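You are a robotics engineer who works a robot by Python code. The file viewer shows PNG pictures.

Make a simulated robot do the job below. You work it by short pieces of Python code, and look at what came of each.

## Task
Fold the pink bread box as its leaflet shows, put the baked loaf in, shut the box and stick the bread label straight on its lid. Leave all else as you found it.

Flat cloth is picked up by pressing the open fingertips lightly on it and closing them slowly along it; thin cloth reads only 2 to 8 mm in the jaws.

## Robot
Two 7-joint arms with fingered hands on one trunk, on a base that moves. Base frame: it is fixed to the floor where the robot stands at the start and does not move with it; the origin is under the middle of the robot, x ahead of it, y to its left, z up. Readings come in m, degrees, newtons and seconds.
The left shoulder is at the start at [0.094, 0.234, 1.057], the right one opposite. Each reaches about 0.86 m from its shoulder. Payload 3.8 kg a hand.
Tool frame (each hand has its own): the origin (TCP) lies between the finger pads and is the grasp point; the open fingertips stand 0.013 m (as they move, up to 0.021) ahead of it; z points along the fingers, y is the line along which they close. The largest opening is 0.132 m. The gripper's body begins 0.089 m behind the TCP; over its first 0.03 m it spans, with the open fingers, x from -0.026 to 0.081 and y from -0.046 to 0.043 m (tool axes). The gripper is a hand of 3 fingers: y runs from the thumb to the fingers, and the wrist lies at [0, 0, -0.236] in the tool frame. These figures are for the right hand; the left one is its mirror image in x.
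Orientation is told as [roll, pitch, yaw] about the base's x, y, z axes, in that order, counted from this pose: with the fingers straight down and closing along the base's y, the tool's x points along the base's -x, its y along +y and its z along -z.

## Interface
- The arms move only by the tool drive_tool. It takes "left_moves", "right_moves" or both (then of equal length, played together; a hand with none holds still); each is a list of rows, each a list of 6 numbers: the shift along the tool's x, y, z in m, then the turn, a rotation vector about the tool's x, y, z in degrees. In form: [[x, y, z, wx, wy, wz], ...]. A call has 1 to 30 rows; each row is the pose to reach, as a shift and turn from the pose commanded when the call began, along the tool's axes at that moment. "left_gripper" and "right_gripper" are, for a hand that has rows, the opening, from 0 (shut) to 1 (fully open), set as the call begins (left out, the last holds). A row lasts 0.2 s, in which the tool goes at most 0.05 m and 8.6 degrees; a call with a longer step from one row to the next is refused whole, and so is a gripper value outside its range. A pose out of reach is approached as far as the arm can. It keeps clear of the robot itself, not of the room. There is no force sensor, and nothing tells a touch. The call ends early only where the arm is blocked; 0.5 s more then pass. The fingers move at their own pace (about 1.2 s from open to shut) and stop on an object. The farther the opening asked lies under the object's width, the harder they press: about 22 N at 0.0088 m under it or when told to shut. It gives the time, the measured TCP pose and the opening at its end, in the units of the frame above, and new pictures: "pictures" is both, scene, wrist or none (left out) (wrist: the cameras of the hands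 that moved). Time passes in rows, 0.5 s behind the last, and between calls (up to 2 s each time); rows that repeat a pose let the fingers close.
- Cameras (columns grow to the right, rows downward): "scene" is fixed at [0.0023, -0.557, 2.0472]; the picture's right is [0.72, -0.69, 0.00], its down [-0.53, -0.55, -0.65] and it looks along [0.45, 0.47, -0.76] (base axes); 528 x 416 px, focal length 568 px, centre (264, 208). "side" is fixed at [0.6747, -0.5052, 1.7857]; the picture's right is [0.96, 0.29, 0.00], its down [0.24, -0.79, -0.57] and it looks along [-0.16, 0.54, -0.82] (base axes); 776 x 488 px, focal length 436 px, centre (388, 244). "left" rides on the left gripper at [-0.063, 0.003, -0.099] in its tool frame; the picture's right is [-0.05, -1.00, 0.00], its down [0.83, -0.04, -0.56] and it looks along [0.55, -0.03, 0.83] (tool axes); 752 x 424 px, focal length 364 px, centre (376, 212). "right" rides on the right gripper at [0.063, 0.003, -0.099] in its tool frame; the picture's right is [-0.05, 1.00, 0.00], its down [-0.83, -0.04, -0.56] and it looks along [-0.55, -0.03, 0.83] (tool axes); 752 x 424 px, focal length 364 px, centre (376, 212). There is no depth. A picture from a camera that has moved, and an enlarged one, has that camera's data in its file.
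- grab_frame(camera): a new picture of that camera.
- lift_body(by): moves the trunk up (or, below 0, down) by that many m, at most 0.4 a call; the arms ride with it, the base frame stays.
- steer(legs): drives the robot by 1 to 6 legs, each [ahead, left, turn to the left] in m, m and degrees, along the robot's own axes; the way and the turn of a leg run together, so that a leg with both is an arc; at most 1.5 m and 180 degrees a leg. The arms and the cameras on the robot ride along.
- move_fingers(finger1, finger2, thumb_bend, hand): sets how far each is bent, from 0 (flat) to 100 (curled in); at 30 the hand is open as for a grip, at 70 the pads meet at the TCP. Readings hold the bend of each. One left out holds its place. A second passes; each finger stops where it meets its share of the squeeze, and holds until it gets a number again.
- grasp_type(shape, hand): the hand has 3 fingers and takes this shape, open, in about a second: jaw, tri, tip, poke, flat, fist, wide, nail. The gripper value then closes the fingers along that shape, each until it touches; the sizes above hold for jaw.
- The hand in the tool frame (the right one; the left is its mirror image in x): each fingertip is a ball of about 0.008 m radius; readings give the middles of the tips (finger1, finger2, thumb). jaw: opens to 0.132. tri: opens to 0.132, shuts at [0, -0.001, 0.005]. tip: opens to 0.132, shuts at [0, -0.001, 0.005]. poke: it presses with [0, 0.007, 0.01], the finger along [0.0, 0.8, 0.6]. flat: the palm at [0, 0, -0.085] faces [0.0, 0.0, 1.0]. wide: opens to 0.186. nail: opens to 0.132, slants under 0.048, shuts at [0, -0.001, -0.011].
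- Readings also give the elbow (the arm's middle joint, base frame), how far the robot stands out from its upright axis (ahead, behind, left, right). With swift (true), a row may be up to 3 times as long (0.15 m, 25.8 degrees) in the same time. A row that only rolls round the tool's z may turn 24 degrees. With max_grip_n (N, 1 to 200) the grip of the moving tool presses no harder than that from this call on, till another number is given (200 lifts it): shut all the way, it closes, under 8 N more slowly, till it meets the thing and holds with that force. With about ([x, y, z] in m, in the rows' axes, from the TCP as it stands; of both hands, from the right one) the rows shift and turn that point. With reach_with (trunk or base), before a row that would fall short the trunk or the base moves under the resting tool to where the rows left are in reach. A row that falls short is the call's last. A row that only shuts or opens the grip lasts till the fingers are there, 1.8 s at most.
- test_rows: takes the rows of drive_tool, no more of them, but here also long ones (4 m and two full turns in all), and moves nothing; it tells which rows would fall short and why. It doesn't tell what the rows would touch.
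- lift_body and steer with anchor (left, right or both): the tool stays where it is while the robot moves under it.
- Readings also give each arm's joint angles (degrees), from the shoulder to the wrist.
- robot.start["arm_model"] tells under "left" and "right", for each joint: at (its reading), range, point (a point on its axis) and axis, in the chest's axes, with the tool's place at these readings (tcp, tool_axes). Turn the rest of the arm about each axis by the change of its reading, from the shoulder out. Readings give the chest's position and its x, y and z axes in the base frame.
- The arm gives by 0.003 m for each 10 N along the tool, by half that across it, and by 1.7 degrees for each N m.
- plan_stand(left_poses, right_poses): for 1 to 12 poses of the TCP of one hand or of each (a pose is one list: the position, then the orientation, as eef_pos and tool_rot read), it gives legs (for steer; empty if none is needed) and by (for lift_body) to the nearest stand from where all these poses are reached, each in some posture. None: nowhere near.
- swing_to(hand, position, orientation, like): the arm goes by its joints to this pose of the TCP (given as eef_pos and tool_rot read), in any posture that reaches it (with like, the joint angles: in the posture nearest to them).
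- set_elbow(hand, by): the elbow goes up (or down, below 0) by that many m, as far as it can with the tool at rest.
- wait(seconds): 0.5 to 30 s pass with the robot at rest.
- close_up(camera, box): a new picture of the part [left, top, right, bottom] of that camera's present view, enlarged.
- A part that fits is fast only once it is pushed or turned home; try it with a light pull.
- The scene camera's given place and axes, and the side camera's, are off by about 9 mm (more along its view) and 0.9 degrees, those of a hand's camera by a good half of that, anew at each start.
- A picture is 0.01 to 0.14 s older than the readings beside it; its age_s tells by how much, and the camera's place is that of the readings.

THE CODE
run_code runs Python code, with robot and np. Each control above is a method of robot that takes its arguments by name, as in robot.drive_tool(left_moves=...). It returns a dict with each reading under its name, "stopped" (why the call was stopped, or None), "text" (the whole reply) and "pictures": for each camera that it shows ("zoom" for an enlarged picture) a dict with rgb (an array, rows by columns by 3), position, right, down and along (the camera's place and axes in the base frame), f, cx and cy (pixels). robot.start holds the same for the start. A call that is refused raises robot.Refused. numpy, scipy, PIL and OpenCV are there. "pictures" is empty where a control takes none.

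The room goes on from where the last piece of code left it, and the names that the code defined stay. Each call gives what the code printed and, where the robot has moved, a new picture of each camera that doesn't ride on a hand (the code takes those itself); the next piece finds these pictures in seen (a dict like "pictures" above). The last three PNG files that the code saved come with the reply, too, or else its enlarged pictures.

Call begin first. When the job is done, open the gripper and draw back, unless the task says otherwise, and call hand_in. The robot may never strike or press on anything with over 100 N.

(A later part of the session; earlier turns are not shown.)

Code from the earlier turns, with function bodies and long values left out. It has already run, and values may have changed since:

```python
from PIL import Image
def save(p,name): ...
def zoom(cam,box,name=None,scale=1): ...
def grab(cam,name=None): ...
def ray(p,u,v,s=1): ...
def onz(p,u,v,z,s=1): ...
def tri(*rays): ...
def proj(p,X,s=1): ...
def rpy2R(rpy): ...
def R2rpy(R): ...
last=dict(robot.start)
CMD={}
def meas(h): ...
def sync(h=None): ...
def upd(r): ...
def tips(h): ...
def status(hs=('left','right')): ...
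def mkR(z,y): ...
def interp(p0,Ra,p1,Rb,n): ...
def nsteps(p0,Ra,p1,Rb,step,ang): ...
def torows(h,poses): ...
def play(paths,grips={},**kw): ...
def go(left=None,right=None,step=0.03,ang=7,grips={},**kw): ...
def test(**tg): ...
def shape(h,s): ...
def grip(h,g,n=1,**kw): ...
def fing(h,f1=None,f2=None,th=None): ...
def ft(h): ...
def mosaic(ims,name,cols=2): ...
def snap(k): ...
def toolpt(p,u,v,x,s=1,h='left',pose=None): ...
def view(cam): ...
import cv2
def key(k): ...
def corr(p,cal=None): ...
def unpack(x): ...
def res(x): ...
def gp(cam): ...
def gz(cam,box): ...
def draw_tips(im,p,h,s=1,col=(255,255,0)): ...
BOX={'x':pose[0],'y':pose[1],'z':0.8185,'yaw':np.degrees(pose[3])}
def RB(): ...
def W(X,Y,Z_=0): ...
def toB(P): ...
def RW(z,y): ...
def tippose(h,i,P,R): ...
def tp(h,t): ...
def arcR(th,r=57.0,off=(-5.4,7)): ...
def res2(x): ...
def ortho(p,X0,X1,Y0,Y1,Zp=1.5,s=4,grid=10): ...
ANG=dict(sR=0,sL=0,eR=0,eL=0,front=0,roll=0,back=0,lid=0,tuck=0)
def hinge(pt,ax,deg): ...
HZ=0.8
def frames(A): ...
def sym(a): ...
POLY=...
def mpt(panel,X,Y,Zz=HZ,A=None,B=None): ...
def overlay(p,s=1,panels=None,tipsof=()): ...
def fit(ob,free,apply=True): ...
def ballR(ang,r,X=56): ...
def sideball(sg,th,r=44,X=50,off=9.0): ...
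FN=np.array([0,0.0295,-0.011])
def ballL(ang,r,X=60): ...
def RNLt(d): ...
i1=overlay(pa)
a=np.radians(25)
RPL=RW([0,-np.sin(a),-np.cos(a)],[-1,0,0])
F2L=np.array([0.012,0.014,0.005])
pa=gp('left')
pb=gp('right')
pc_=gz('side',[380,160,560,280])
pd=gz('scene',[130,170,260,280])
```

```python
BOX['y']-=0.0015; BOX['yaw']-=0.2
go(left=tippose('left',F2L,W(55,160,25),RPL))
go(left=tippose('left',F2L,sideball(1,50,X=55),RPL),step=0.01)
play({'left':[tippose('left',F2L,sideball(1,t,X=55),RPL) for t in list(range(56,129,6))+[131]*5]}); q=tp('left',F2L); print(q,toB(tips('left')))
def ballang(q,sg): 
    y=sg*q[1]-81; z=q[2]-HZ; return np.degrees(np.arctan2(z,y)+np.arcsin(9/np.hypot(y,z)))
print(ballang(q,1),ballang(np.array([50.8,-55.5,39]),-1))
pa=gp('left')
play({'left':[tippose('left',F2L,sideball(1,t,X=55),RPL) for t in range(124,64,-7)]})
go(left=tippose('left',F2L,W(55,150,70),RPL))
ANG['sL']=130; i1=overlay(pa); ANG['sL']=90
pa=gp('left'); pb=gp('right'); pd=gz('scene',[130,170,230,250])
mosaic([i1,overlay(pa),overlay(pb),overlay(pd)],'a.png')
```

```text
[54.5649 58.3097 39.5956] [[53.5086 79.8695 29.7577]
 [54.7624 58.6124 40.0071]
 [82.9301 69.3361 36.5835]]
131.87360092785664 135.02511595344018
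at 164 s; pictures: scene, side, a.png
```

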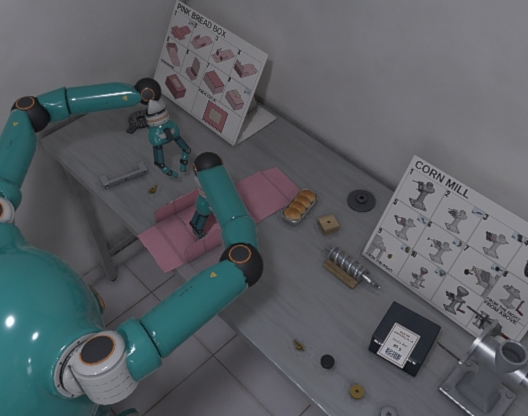

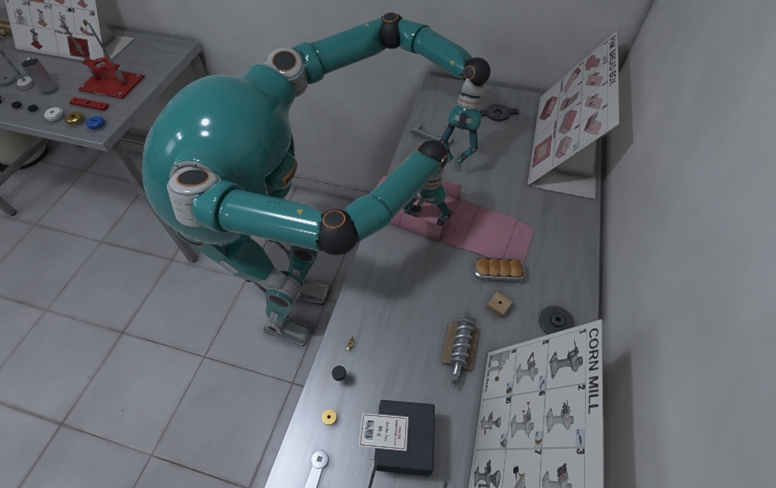

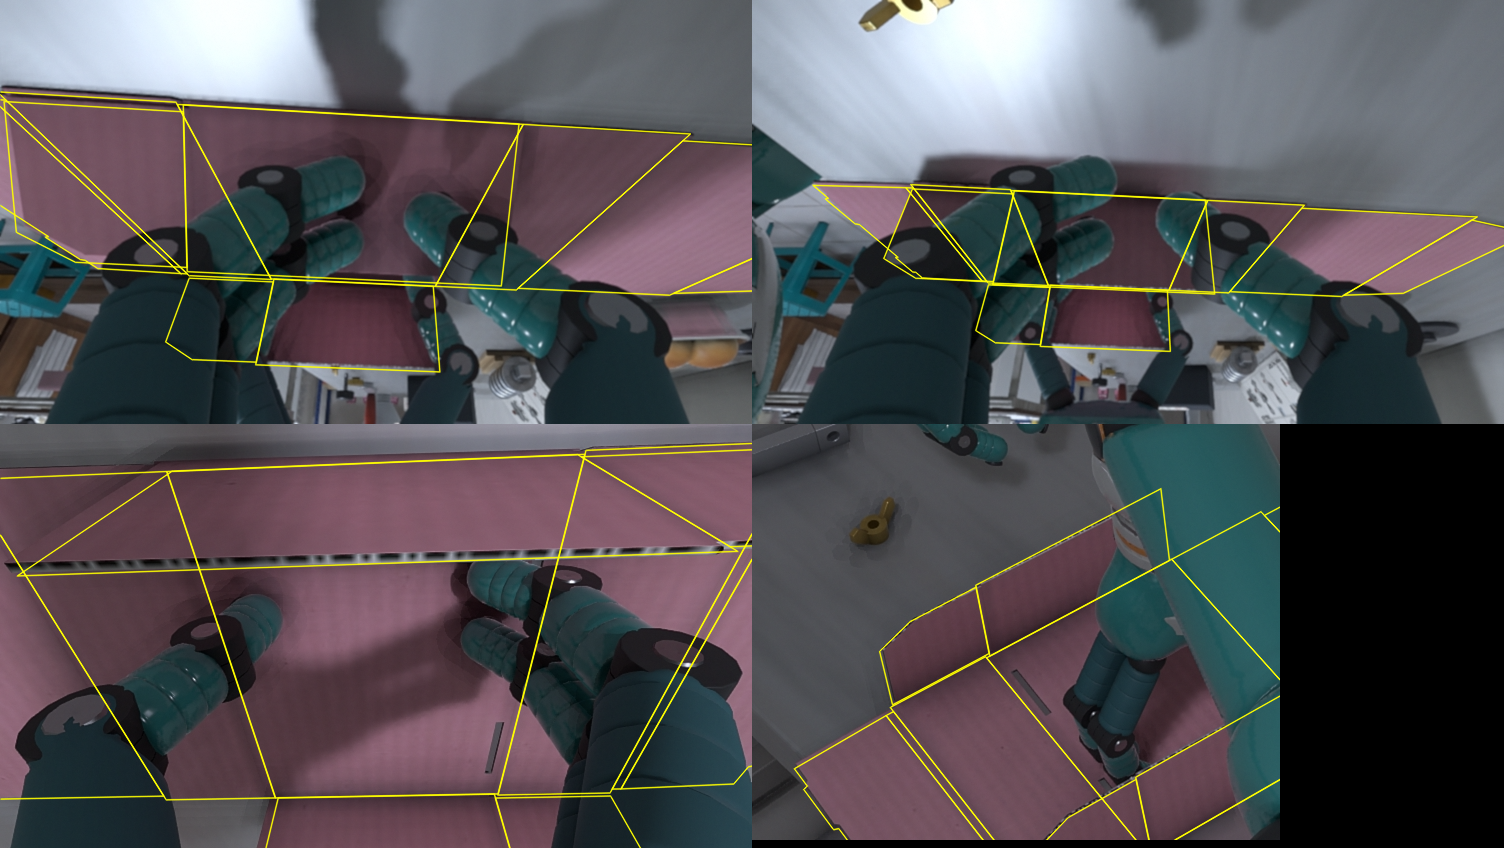

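```python
JT={0:([(-3,2),(-17,-16),(-41,-46),(-32,-85)],[(2.3,4),(21,-10),(41,-44),(30,-88)]),
0.05:([(-12,4),(-23.3,-16),(-45,-46),(-32,-85)],[(11,5),(29,-10),(45,-44),(30,-88)]),
0.3:([(-29,4),(-38.5,-15),(-56,-45),(-32,-85)],[(27,5),(43.4,-9.5),(51.5,-45),(30,-88)]),
1:([(-74.5,4),(-72.3,-15),(-59.3,-46),(-32,-85)],[(74,5),(73.5,-16),(61,-50),(30,-88)])}
NAILJ=([(-31,-11.5),(-53.4,-18),(-64.8,-51),(-32,-85)],[(29.5,-11),(51,-19),(63.7,-52),(30,-88)])
def spheres(h,pose,g):
    if g=='nail': J=np.array(NAILJ)
    else:
        ks=sorted(JT); arr=np.array([JT[k] for k in ks],float); J=np.apply_along_axis(lambda v:np.interp(g,ks,v),0,arr)
    m=1 if h=='right' else -1; S=[];N=[]
    for nm,x,ch in (('th',0,J[0]),('f1',12*m,J[1]),('f2',-12*m,J[1])):
        rad=[8.5,9,10,11]
        for i in range(3):
            for t in np.arange(0,1,0.2): S.append([x,*(ch[i]*(1-t)+ch[i+1]*t),rad[i]*(1-t)+rad[i+1]*t]); N.append(nm+str(i))
    for y in (-20,0,20):
        for z in (-112,-130): S.append([0,y,z,28]); N.append('body')
    for z in range(-150,-236,-20): S.append([0,0,z,36]); N.append('wrist')
    S.append([0,0,-236,48]); N.append('wristball')
    for z in (-105,-125): S.append([-36*m,0,z,11]); N.append('dummy')
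    S.append([68*m,3,-108,17]); N.append('cam'); S.append([45*m,3,-125,12]); N.append('cam')
    S=np.array(S,float); return pose[0]+S[:,:3]@pose[1].T/1000,S[:,3]/1000,N
def handgap(pl_,gl,pr_,gr):
    A,ra,na=spheres('left',pl_,gl);B,rb,nb=spheres('right',pr_,gr)
    D=np.linalg.norm(A[:,None]-B[None],axis=2)-ra[:,None]-rb[None]; i,j=np.unravel_index(D.argmin(),D.shape); return round(float(D[i,j]*1000),1),na[i],nb[j]
def panelgap(h,pose,g,A=None,panels=None,thr=6):
    A=A or ANG; P,r,N=spheres(h,pose,g); Q=toB(P); r=r*1000; T=frames(A); out={}
    for k,poly in POLY.items():
        if panels and k not in panels: continue
        L=(np.c_[Q,np.ones(len(Q))]@np.linalg.inv(T[k]).T)[:,:3]; c=np.array(poly,np.float32)
        d2=np.array([max(0,-cv2.pointPolygonTest(c,(float(a),float(b)),True)) for a,b in L[:,:2]])
        d=np.hypot(d2,L[:,2]-HZ)-0.8-r; i=d.argmin()
        if d[i]<thr: out[k]=(round(float(d[i]),1),N[i])
    d=np.where(P[:,0]>0.398-r/1000,Q[:,2]-r,99); i=d.argmin()
    if d[i]<thr: out['table']=(round(float(d[i]),1),N[i])
    return out
ANG['sR']=94
def earpose(h,sg,phi,r=44,Zz=24,tilt=25,psi=None):
    f=np.radians(phi); d=np.array([-np.cos(f),-sg*np.sin(f),0]); n=np.array([-np.sin(f),sg*np.cos(f),0])
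    P=np.array([-2,81*sg,Zz])+r*d+9*n
    f=np.radians(phi if psi is None else psi); d=np.array([-np.cos(f),-sg*np.sin(f),0]); n=np.array([-np.sin(f),sg*np.cos(f),0]); t=np.radians(tilt)
    R=RW(-n*np.sin(t)+np.array([0,0,-np.cos(t)]),d)
    return tippose(h,np.array([0.012*sg,0.0025,0.004]),W(*P),R)
HR=(W(125,-42,11.5),RW([0,0,-1],[-1,0,0]))
print(panelgap('right',HR,0.3))
for phi in [0,30,60,90,110,125]:
    ps_=earpose('left',1,phi,psi=min(phi,100)); print(phi,handgap(ps_,0,HR,0.3),panelgap('left',ps_,0,dict(ANG,eL=phi)))
test(left=[earpose('left',1,phi,psi=min(phi,100)) for phi in [-20,0,30,60,90,110,125]],right=[HR]*7)
```

```text
{'base': (-3.6, 'f10'), 'back': (-2.6, 'th0'), 'table': (-2.0, 'f10')}
0 (150.1, 'th2', 'f22') {'eL': (-0.3, 'f20'), 'table': (5.4, 'f10')}
30 (137.6, 'f20', 'f22') {'front': (4.3, 'f10'), 'eL': (-0.3, 'f20'), 'table': (5.4, 'f10')}
60 (116.1, 'f20', 'f21') {'front': (3.8, 'f10'), 'eL': (-0.3, 'f20'), 'table': (5.4, 'f10')}
90 (85.1, 'f21', 'f22') {'front': (3.8, 'f10'), 'eL': (-0.3, 'f20'), 'table': (5.4, 'f10')}
110 (65.4, 'f21', 'f22') {'front': (3.8, 'f10'), 'eL': (-0.3, 'f20'), 'table': (5.4, 'f10')}
125 (56.6, 'f21', 'f22') {'base': (3.9, 'f10'), 'front': (3.8, 'f10'), 'eL': (-0.4, 'f20'), 'table': (5.4, 'f10')}
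every row is in reach
left fingertips at the last pose, as now bent (base frame): [[0.495, 0.295, 0.833], [0.517, 0.296, 0.843], [0.504, 0.326, 0.839]]
right fingertips at the last pose, as now bent (base frame): [[0.575, 0.207, 0.827], [0.578, 0.231, 0.827], [0.653, 0.209, 0.828]]
at 164 s; pictures: scene, side
```

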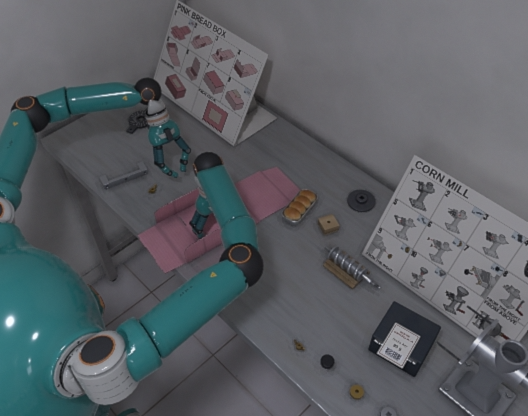

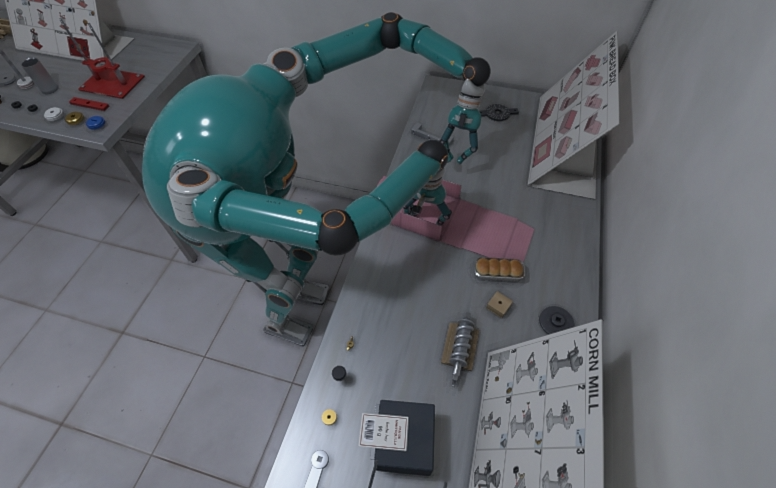

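```python
go(right=(W(57,-38,30),None),step=0.01)
go(right=(W(125,-42,30),HR[1]),grips={'right':0.3}); go(right=HR,step=0.005)
p0=earpose('left',1,-20,psi=0)
go(left=(p0[0]+[0,0,0.05],p0[1]),grips={'left':0.0},max_grip_n=5); go(left=p0); status()
play({'left':[earpose('left',1,phi,psi=np.clip(phi,0,100)) for phi in range(-15,61,5)]})
ANG['eL']=60; ims=[overlay(gp('left')),overlay(gz('scene',[130,170,230,250]))]
play({'left':[earpose('left',1,phi,psi=np.clip(phi,0,100)) for phi in list(range(65,121,5))+[124]*4]})
ANG['eL']=124; ims+=[overlay(gp('left')),overlay(gz('scene',[130,170,230,250]))]; status()
play({'left':[earpose('left',1,phi,psi=np.clip(phi,0,100)) for phi in range(118,60,-7)]})
ANG['eL']=84; ims+=[overlay(gp('left')),overlay(gz('scene',[130,170,230,250]))]
mosaic(ims,'a.png')
```

```text
left [0.4716 0.3926 0.8426] [0.0, 25.0, 82.7] err mm [-0.7  0.6 -0.5] deg 0.4 gap 0.0001 [72.0, 72.0, 70.0] q [99.2, 84.1, -73.8, 111.6, -66.6, 64.3, 37.6]
right [0.6132 0.2141 0.8364] [0.1, 0.0, 83.3] err mm [-1.5 -0.3  4.4] deg 0.3 gap 0.04 [58.0, 58.0, 57.0] q [116.1, 25.6, -74.6, 53.9, 90.0, -89.9, -120.1]
left [0.5018 0.3094 0.8411] [0.1, 25.0, -177.0] err mm [-1.  -1.1 -2. ] deg 0.1 gap 0.0001 [72.0, 72.0, 70.0] q [81.2, 46.7, -44.6, 123.8, -129.3, 108.8, 169.8]
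right [0.613  0.2146 0.8364] [0.2, -0.2, 83.1] err mm [-1.7  0.2  4.4] deg 0.3 gap 0.0404 [58.0, 58.0, 58.0] q [115.4, 25.2, -75.2, 53.3, 90.4, -89.1, -120.5]
at 180 s; pictures: scene, side, a.png
```

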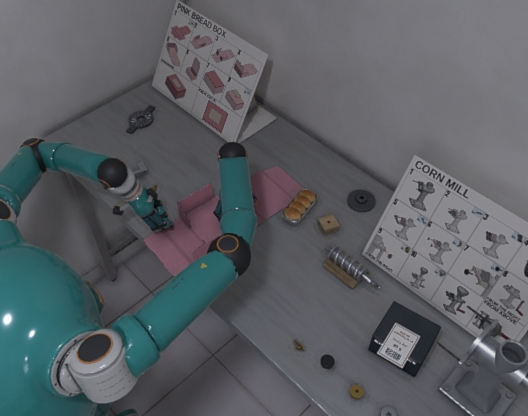

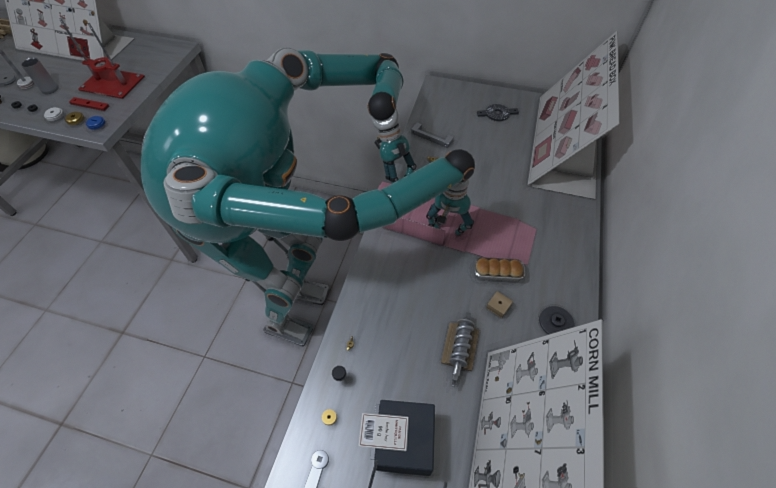

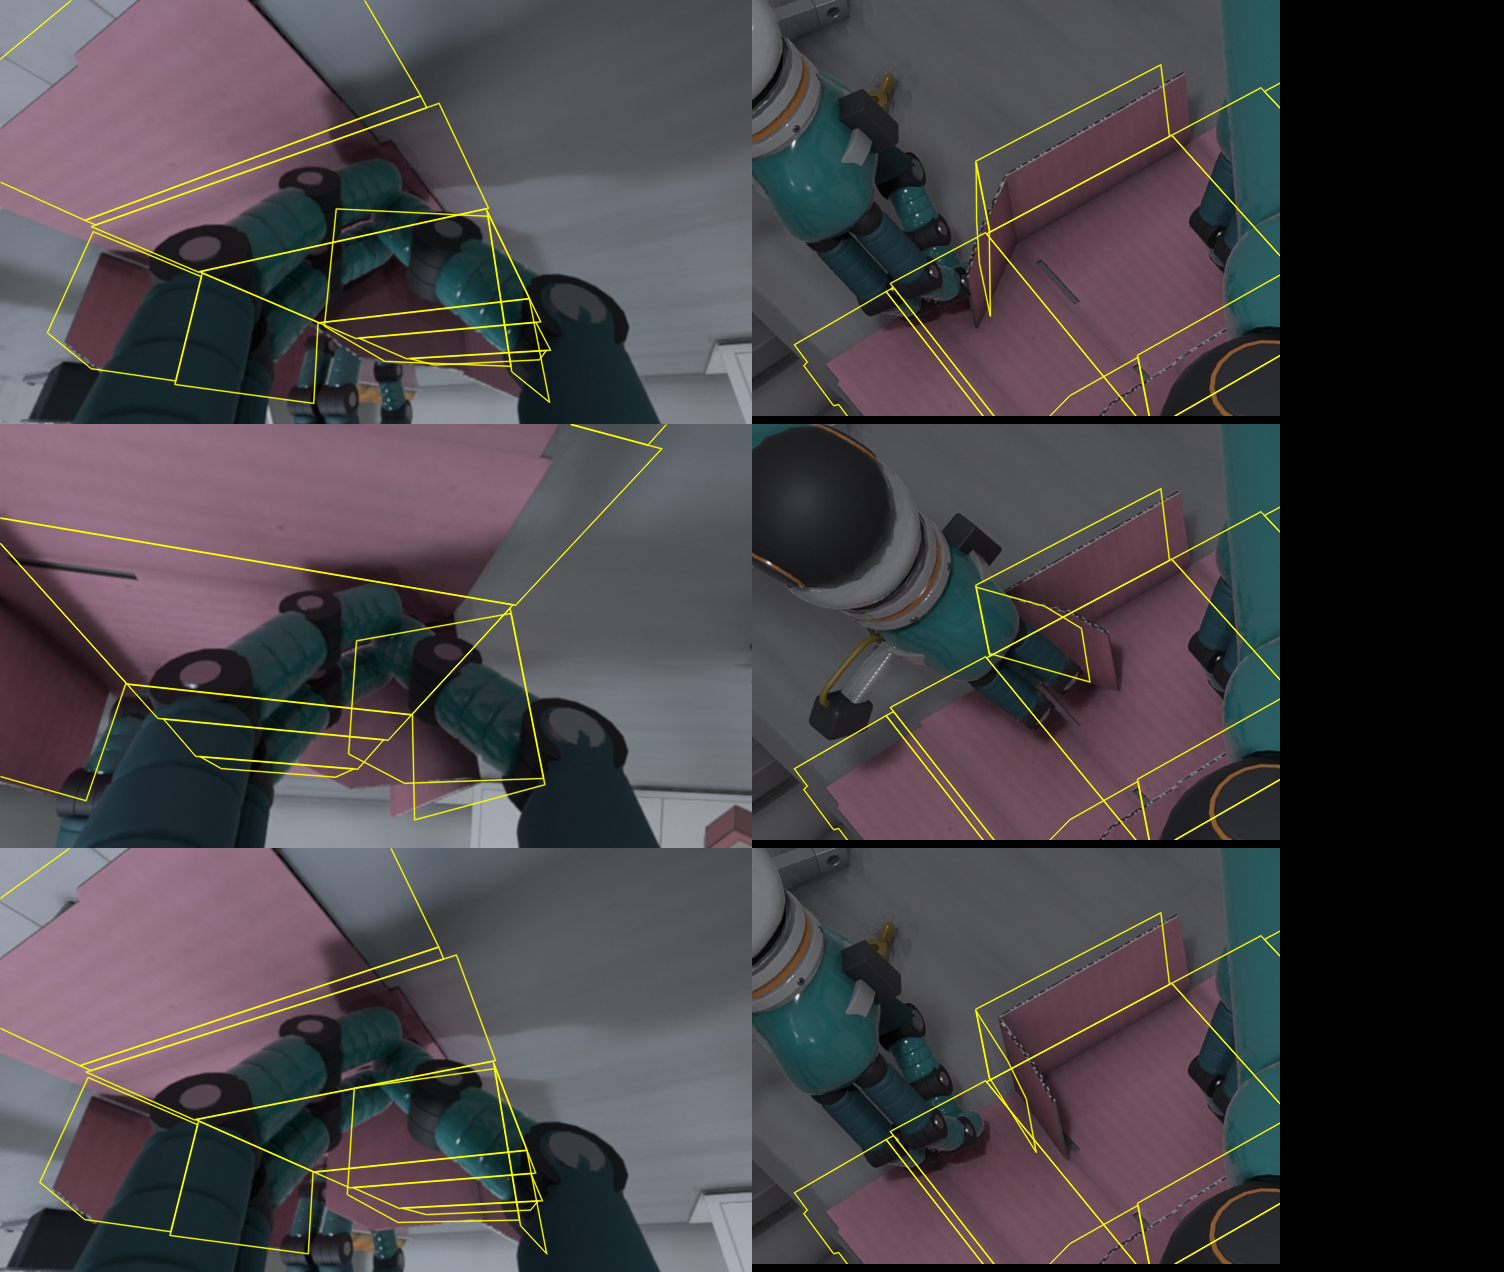

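```python
go(left=(CMD['left'][0]+[-0.01,0.01,0.10],None))
go(left=(W(10,90,150),RW([0,-0.2,-1],[-1,0,0])),grips={'left':1.0})
pa=gp('left'); pd=gz('scene',[130,170,250,270]); pc_=gz('side',[400,170,560,280])
save(pa,'a.png'); Image.fromarray(overlay(pd,2)).save('b.png'); Image.fromarray(overlay(pc_)).save('c.png'); status()
```

```text
left [0.5166 0.3588 0.9695] [0.2, 11.1, 82.7] err mm [ 0.1 -0.6 -1. ] deg 0.5 gap 0.132 [30.0, 30.0, 30.0] q [103.0, 63.3, -46.8, 97.5, -78.9, 102.9, 53.5]
right [0.6128 0.2146 0.8363] [0.2, -0.1, 83.1] err mm [-1.9  0.2  4.3] deg 0.2 gap 0.0403 [58.0, 58.0, 58.0] q [115.5, 25.2, -75.2, 53.3, 90.4, -89.2, -120.4]
at 186 s; pictures: scene, side, a.png, b.png, c.png
```

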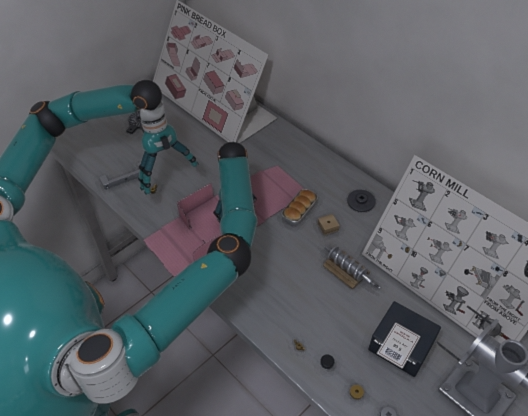

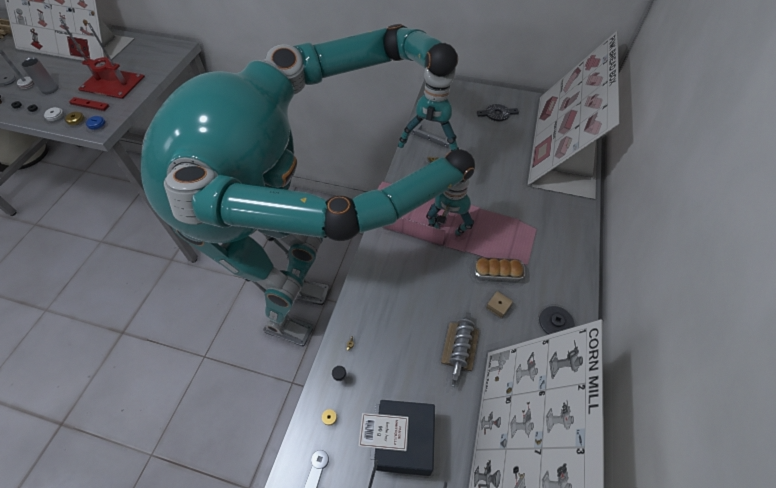

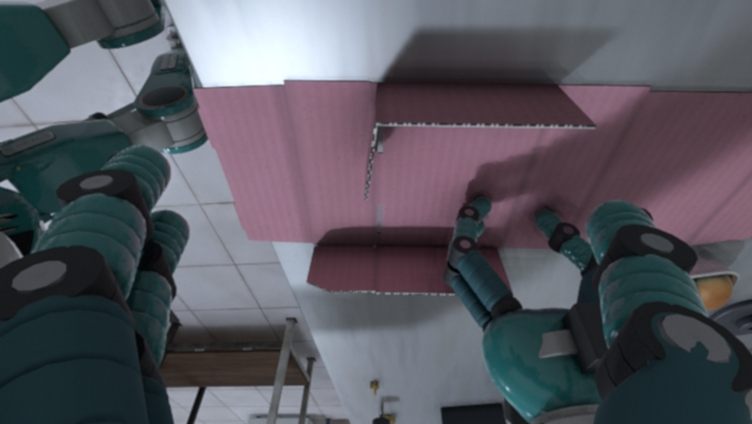

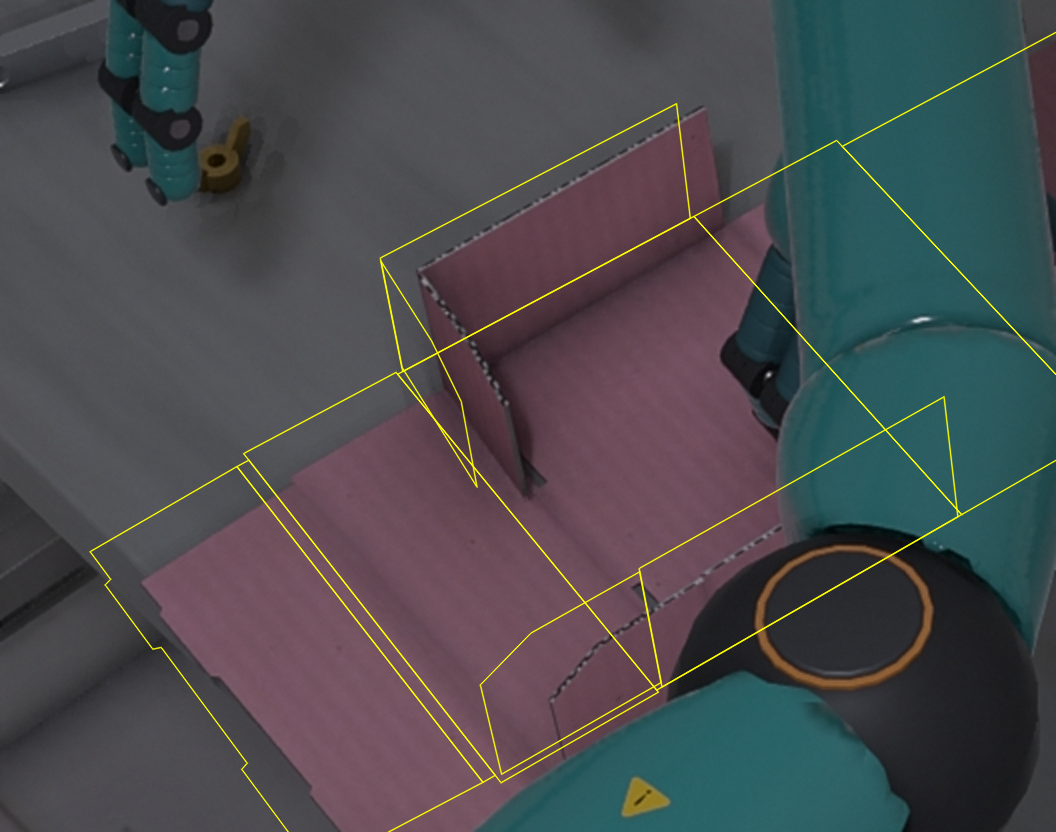

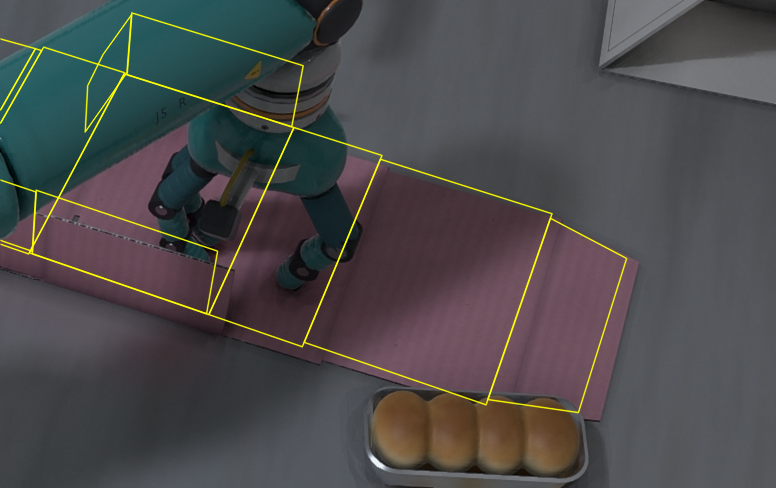

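```python
fit([(pa,('roll',-123,76),(194,88)),(pa,('front',-62.5,82),(284,80)),(pa,('back',174,81),(651,86)),(pa,('roll',-123,-76),(250,240)),(pa,('sL',113,139.6),(596,127)),(pa,('sL',-2,139.6),(376,124)),(pa,('eL',-61.3,128),(366,198)),(pa,('eR',-61.3,-128),(307,283)),(pa,('sR',-2,-139.6),(375,293)),
(pd,('roll',-123,76),(142/2,581/2)),(pd,('sL',113,139.6),(705/2,108/2)),(pd,('sL',-2,139.6),(419/2,271/2)),(pd,('eL',-61.3,83.3),(526/2,496/2)),(pd,('eR',-61.3,-128),(551/2,700/2)),
(pc_,('tuck',337,61.3),(638,262)),(pc_,('tuck',337,-61.3),(602,421)),(pc_,('sR',113,-139.6),(234,269))],['x','y','yaw','sL','sR','eL','eR'])
mosaic([overlay(pa),overlay(pd),overlay(pc_)],'a.png')
```

```text
{'x': 504.4, 'y': 255.6, 'yaw': -4.5, 'sL': 86.4, 'sR': 96.5, 'eL': 84.0, 'eR': -2.0} res mm [-0.1  0.3 -0.1  0.4  1.1  0.  -0.4  0.4  0.5  1.1 -0.2  1.3  0.2  1.3 -0.1  0.9  0.4  1.2 -0.8 -0.4 -0.4 -0.8 -1.  -0.7 -0.6 -0.5 -0.8 -0.3  0.6
  0.5 -1.1 -0.4  0.9 -0.7]
at 186 s; pictures: a.png
```

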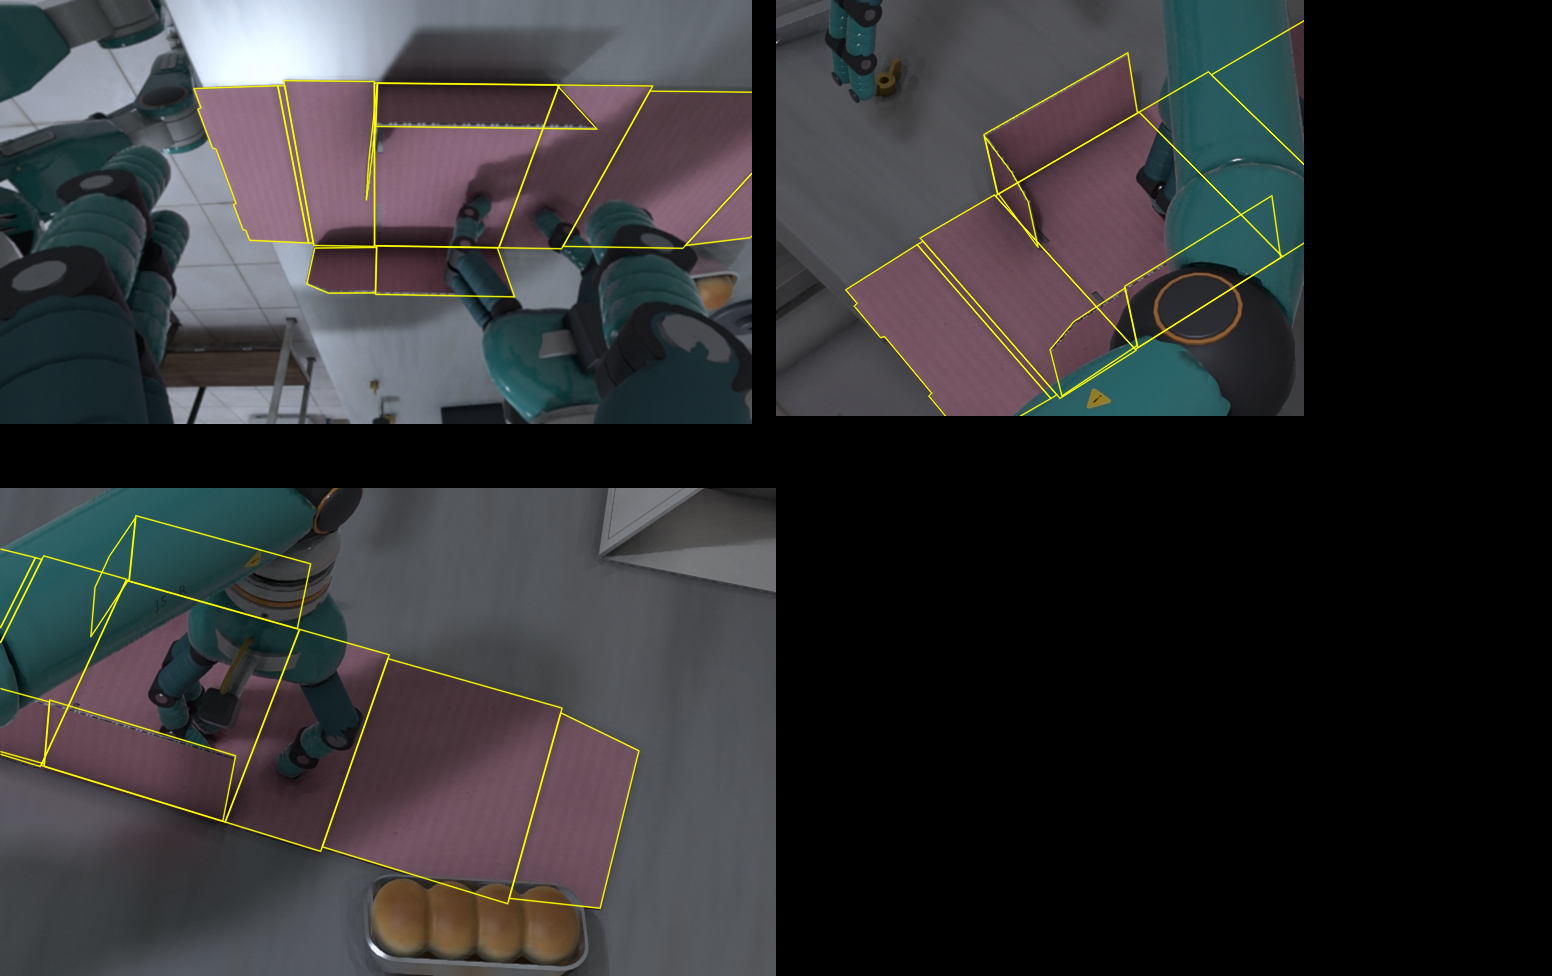

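```python
cp=CMD['right'][0]
go(right=(cp+[0,0,0.02],None),step=0.005); go(right=(cp+[0,0,0.11],None),step=0.02)
pc_=gz('side',[350,170,560,300]); Image.fromarray(overlay(pc_)).save('a.png')
go(right=(W(40,-150,130),None))
B0=dict(BOX)
def ptest(h,pose):
    r=robot.test_rows(**{h+'_moves':torows(h,[pose])}); return r['text'].split('\n')[0][:300]
for bx in (0.465,0.49):
    BOX.update(x=bx,yaw=0)
    for h in ('left','right'):
        for yy in (1,-1):
            for tl,X,Zz in ((50,-120,40),(50,10,80),(30,10,70),(0,0,35)):
                t=np.radians(tl); print(bx,h,yy,tl,X,ptest(h,(W(X,0,Zz),RW([np.sin(t),0,-np.cos(t)],[yy,0,0]))))
BOX.update(B0)
```

```text
0.465 left 1 50 -120 left hand would fall short: row 1 (row 1: joint 1, 4 at its end (1 is at the shoulder); short by 0.032 m and 26.0 degrees; the last pose is in reach with the trunk moved by 0.1 m; with reach_with the robot looks for a place from which the rows are in reach)
0.465 left 1 50 10 every row is in reach
0.465 left 1 30 10 every row is in reach
0.465 left 1 0 0 every row is in reach
0.465 left -1 50 -120 left hand would fall short: row 1 (row 1: joint 4, 6 at its end (1 is at the shoulder); short by 0.093 m and 21.0 degrees; the last pose is in reach with the trunk moved by 0.1 m; with reach_with the robot looks for a place from which the rows are in reach)
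0.465 left -1 50 10 every row is in reach
0.465 left -1 30 10 every row is in reach
0.465 left -1 0 0 every row is in reach
0.465 right 1 50 -120 right hand would fall short: row 1 (row 1: joint 4, 6 at its end (1 is at the shoulder); short by 0.086 m and 58.0 degrees; the last pose is in reach with the trunk moved by -0.15 m; with reach_with the robot looks for a place from which the rows are in reach)
0.465 right 1 50 10 every row is in reach
0.465 right 1 30 10 every row is in reach
0.465 right 1 0 0 every row is in reach
0.465 right -1 50 -120 right hand would fall short: row 1 (row 1: the arm would meet the robot's body; short by 0.021 m and 4.0 degrees; the last pose is in reach with the trunk moved by -0.15 m; with reach_with the robot looks for a place from which the rows are in reach)
0.465 right -1 50 10 every row is in reach
0.465 right -1 30 10 every row is in reach
0.465 right -1 0 0 every row is in reach
0.49 left 1 50 -120 left hand would fall short: row 1 (row 1: joint 1, 4 at its end (1 is at the shoulder); short by 0.02 m and 18.0 degrees; the last pose is in reach with the trunk moved by 0.1 m; with reach_with the robot looks for a place from which the rows are in reach)
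0.49 left 1 50 10 every row is in reach
0.49 left 1 30 10 every row is in reach
0.49 left 1 0 0 every row is in reach
0.49 left -1 50 -120 left hand would fall short: row 1 (row 1: joint 4, 6 at its end (1 is at the shoulder); short by 0.074 m and 18.0 degrees; the last pose is in reach with the trunk moved by 0.1 m; with reach_with the robot looks for a place from which the rows are in reach)
0.49 left -1 50 10 every row is in reach
0.49 left -1 30 10 every row is in reach
0.49 left -1 0 0 every row is in reach
0.49 right 1 50 -120 right hand would fall short: row 1 (row 1: the arm would meet the robot's body; short by 0.006 m and 4.0 degrees; the last pose is in reach with the trunk moved by -0.05 m; with reach_with the robot looks for a place from which the rows are in reach)
0.49 right 1 50 10 every row is in reach
0.49 right 1 30 10 every row is in reach
0.49 right 1 0 0 every row is in reach
0.49 right -1 50 -120 every row is in reach
0.49 right -1 50 10 every row is in reach
0.49 right -1 30 10 every row is in reach
0.49 right -1 0 0 every row is in reach
at 190 s; pictures: scene, side, a.png
```

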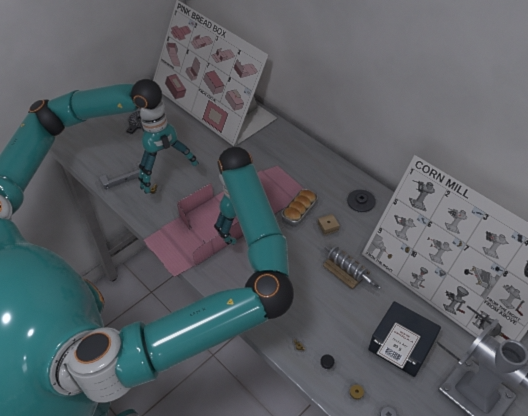

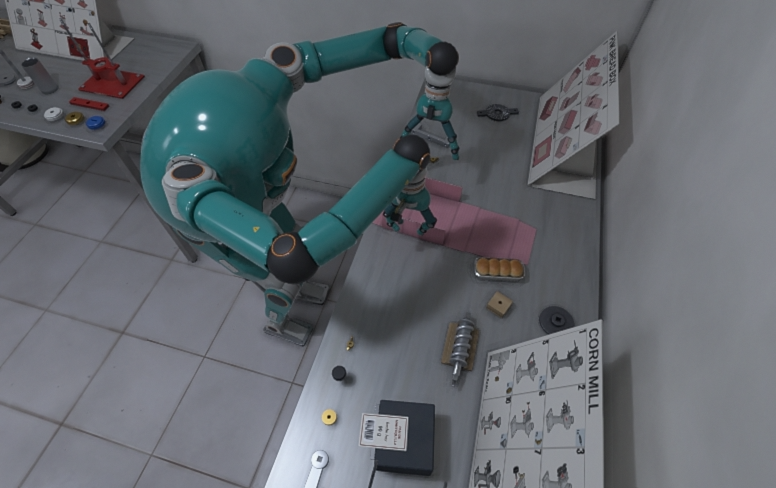

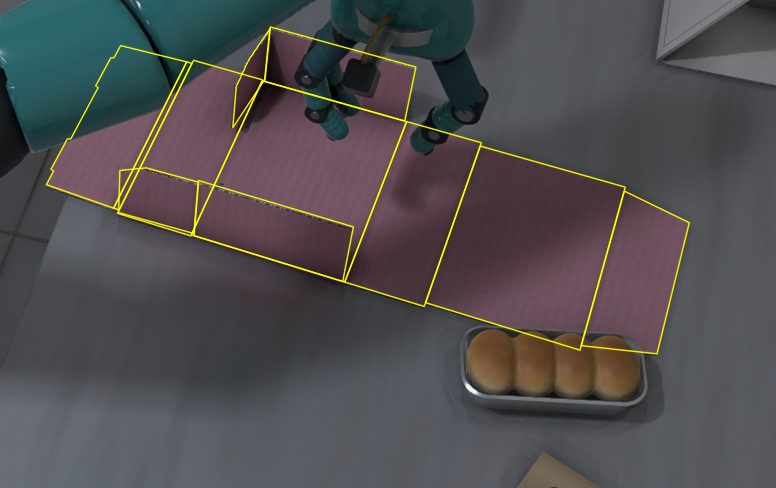

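```python
def HLp(X=112,Y=40,Zz=11.5): return (W(X,Y,Zz),RW([0,0,-1],[-1,0,0]))
go(left=HLp(Zz=100),grips={'left':0.3},max_grip_n=200)
go(left=HLp(Zz=30),step=0.02); go(left=HLp(),step=0.005); status(['left'])
BOX.update(x=0.49,y=0.255,yaw=0)
go(left=HLp(),step=0.003,ang=1); status(['left'])
go(right=(W(40,-110,150),RW([0,0.15,-1],[-1,0,0])),grips={'right':1.0})
pb=gp('right'); pd=gz('scene',[130,170,250,270]); pc_=gz('side',[400,170,560,280])
mosaic([overlay(pb),overlay(pd),overlay(pc_),overlay(gp('left'))],'a.png')
```

```text
left [0.6189 0.286  0.8365] [0.0, 0.0, 85.4] err mm [-0.3 -0.6  4.5] deg 0.1 gap 0.0395 [58.0, 58.0, 58.0] q [105.6, 37.9, -65.0, 65.5, -97.4, 93.7, 45.2]
left [0.6023 0.293  0.8355] [0.2, 0.1, 89.8] err mm [ 0.3 -2.   3.5] deg 0.3 gap 0.0381 [58.0, 58.0, 59.0] q [104.1, 41.0, -64.3, 72.1, -96.9, 94.2, 52.7]
at 197 s; pictures: scene, side, a.png
```

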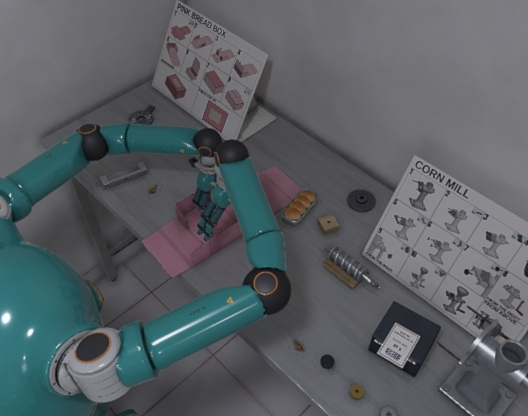

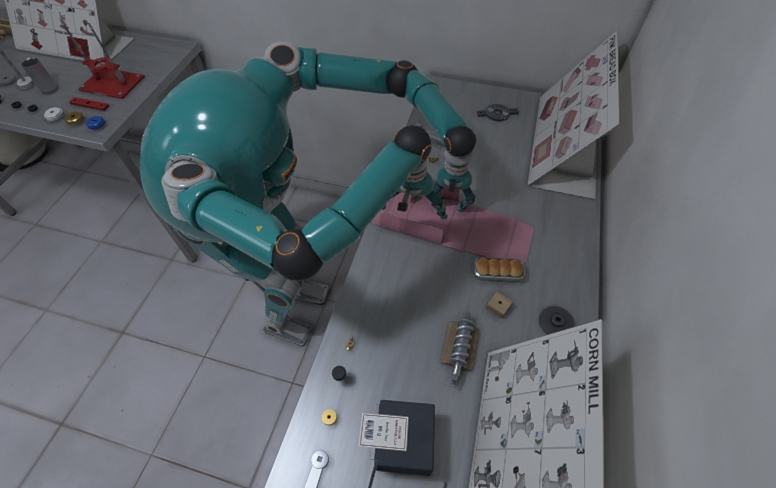

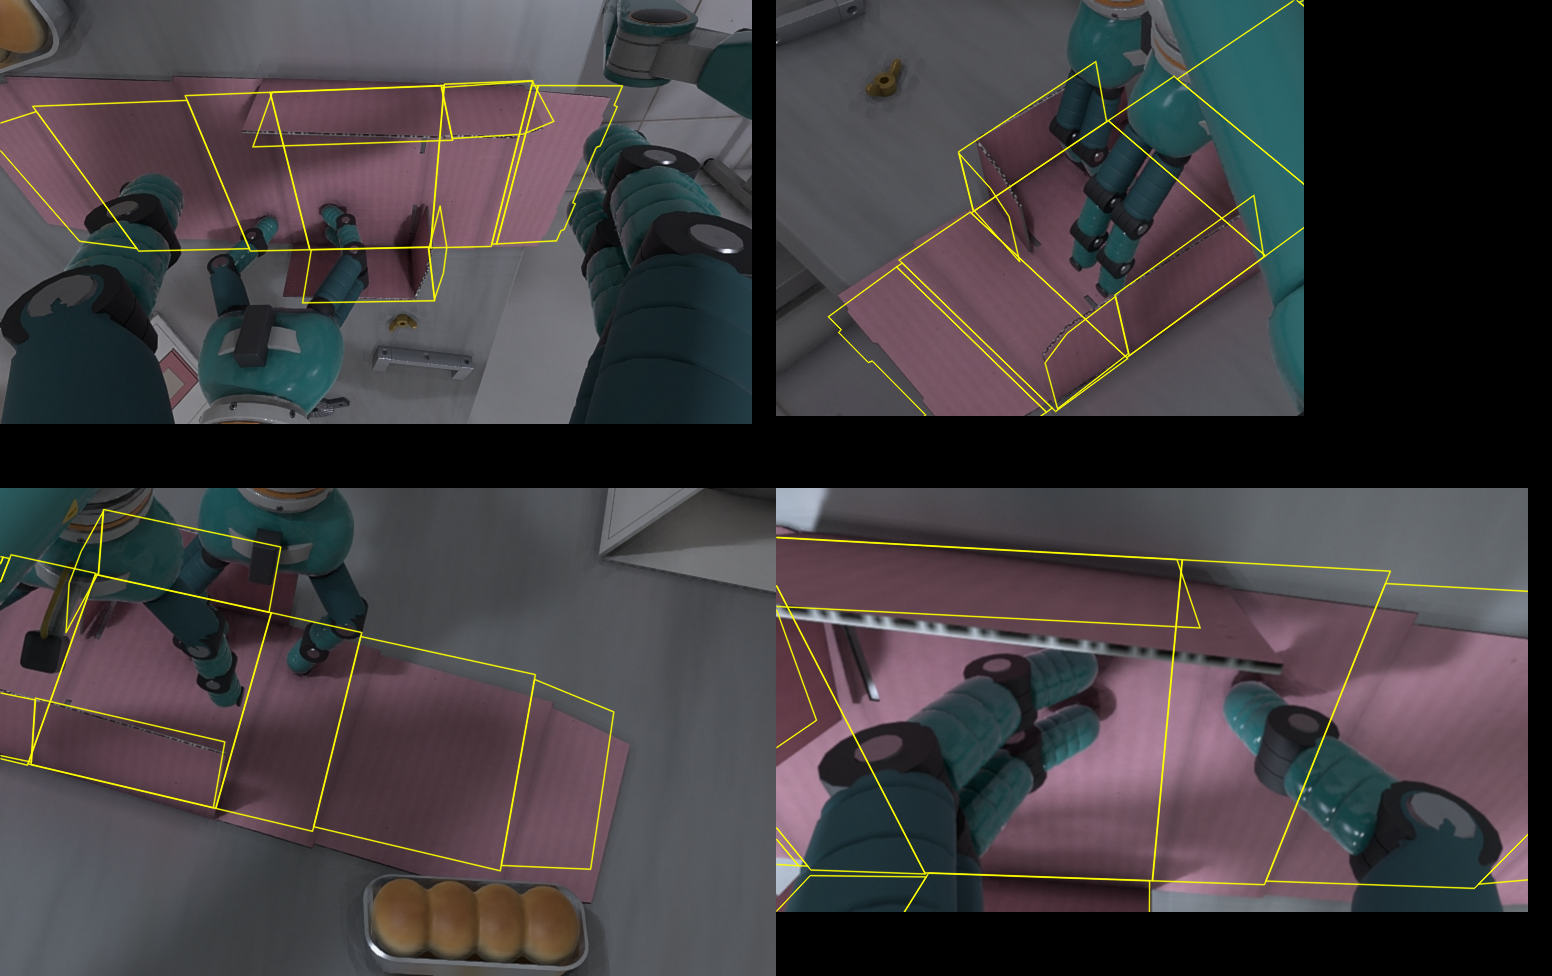

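```python
fit([(pb,('roll',-123,-76),(609,97)),(pb,('back',174,-81),(173,77)),(pb,('sR',113,-139.6),(242,131)),(pb,('sL',113,139.6),(284,295)),(pb,('sL',-2,139.6),(416,298)),
(pd,('roll',-123,76),(837-776,294)),(pd,('sL',-2,139.6),(979-776,144)),(pd,('eL',-61.3,83.3),(1029-776,253)),(pd,('eR',-61.3,-128),(1044-776,355)),
(pc_,('tuck',337,61.3),(630,744-488)),(pc_,('tuck',337,-61.3),(594,902-488)),(pc_,('back',174,-81),(312,847-488)),(pc_,('sR',113,-139.6),(225,753-488))],['x','y','yaw','sL','sR','eL'])
mosaic([overlay(pb),overlay(pd),overlay(pc_),overlay(gp('left'))],'a.png'); print(toB(tips('left')))
```

```text
{'x': 499.0, 'y': 255.7, 'yaw': -4.1, 'sL': 89.8, 'sR': 94.6, 'eL': 82.8} res mm [ 1.3  2.   0.9  1.6  0.4  1.4 -0.6  0.8  1.4  1.1  1.2  1.   0.3 -1.2  0.9  2.   1.   0.6  0.1  0.9 -0.9  0.5  0.8  0.5  1.1  1.2]
[[ 71.9602  54.5337   9.9683]
 [ 73.3073  31.0714   9.4278]
 [128.8083  45.8947  11.4483]]
at 197 s; pictures: a.png
```

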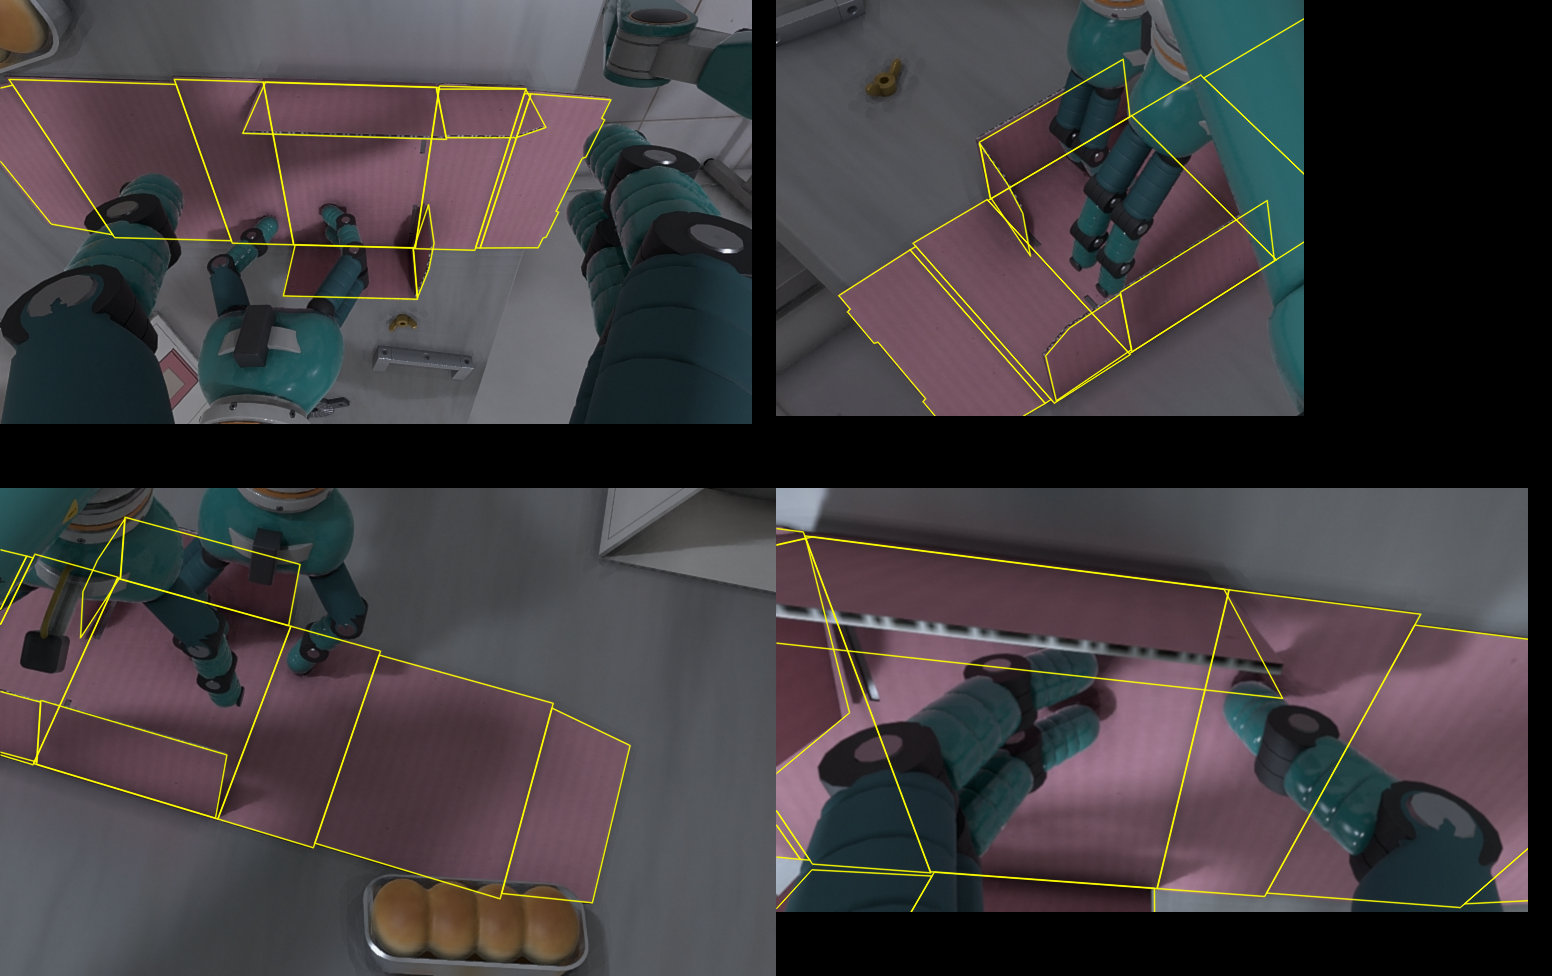

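```python
ANG['sL']=85.5
F1=np.array([0.012,0.0025,0.004]); RV=RW([0,0,-1],[-1,0,0])
def inball(th,r=46,X=40): return sideball(-1,th,r,X,off=-9.3)
pp=tippose('right',F1,inball(108),RV); print(handgap(pp,0,pp,0)[0],handgap(CMD['left'],0.3,pp,0),panelgap('right',pp,0))
go(right=tippose('right',F1,inball(108)+[0,0,0.04],RV),grips={'right':0},max_grip_n=5); grip('right',0,2)
go(right=pp,step=0.015)
def bendback(to):
    play({'right':[tippose('right',F1,inball(t),RV) for t in list(np.arange(102,to,-6))+[to]*3]}); q=tp('right',F1); 
    y=-q[1]-81; z=q[2]-HZ; print(q,np.degrees(np.arctan2(z,y)-np.arcsin(9.3/np.hypot(y,z))))
    play({'right':[tippose('right',F1,inball(t),RV) for t in list(np.arange(to+6,109,8))+[108]]})
    return gp('right')
pb=bendback(62); ANG['sR']=90
Image.fromarray(overlay(pb,1.5)).save('a.png')
```

```text
-96.0 (18.1, 'wristball', 'wristball') {}
[ 39.5213 -94.6144  46.8625] 62.37017703850296
at 205 s; pictures: scene, side, a.png
```

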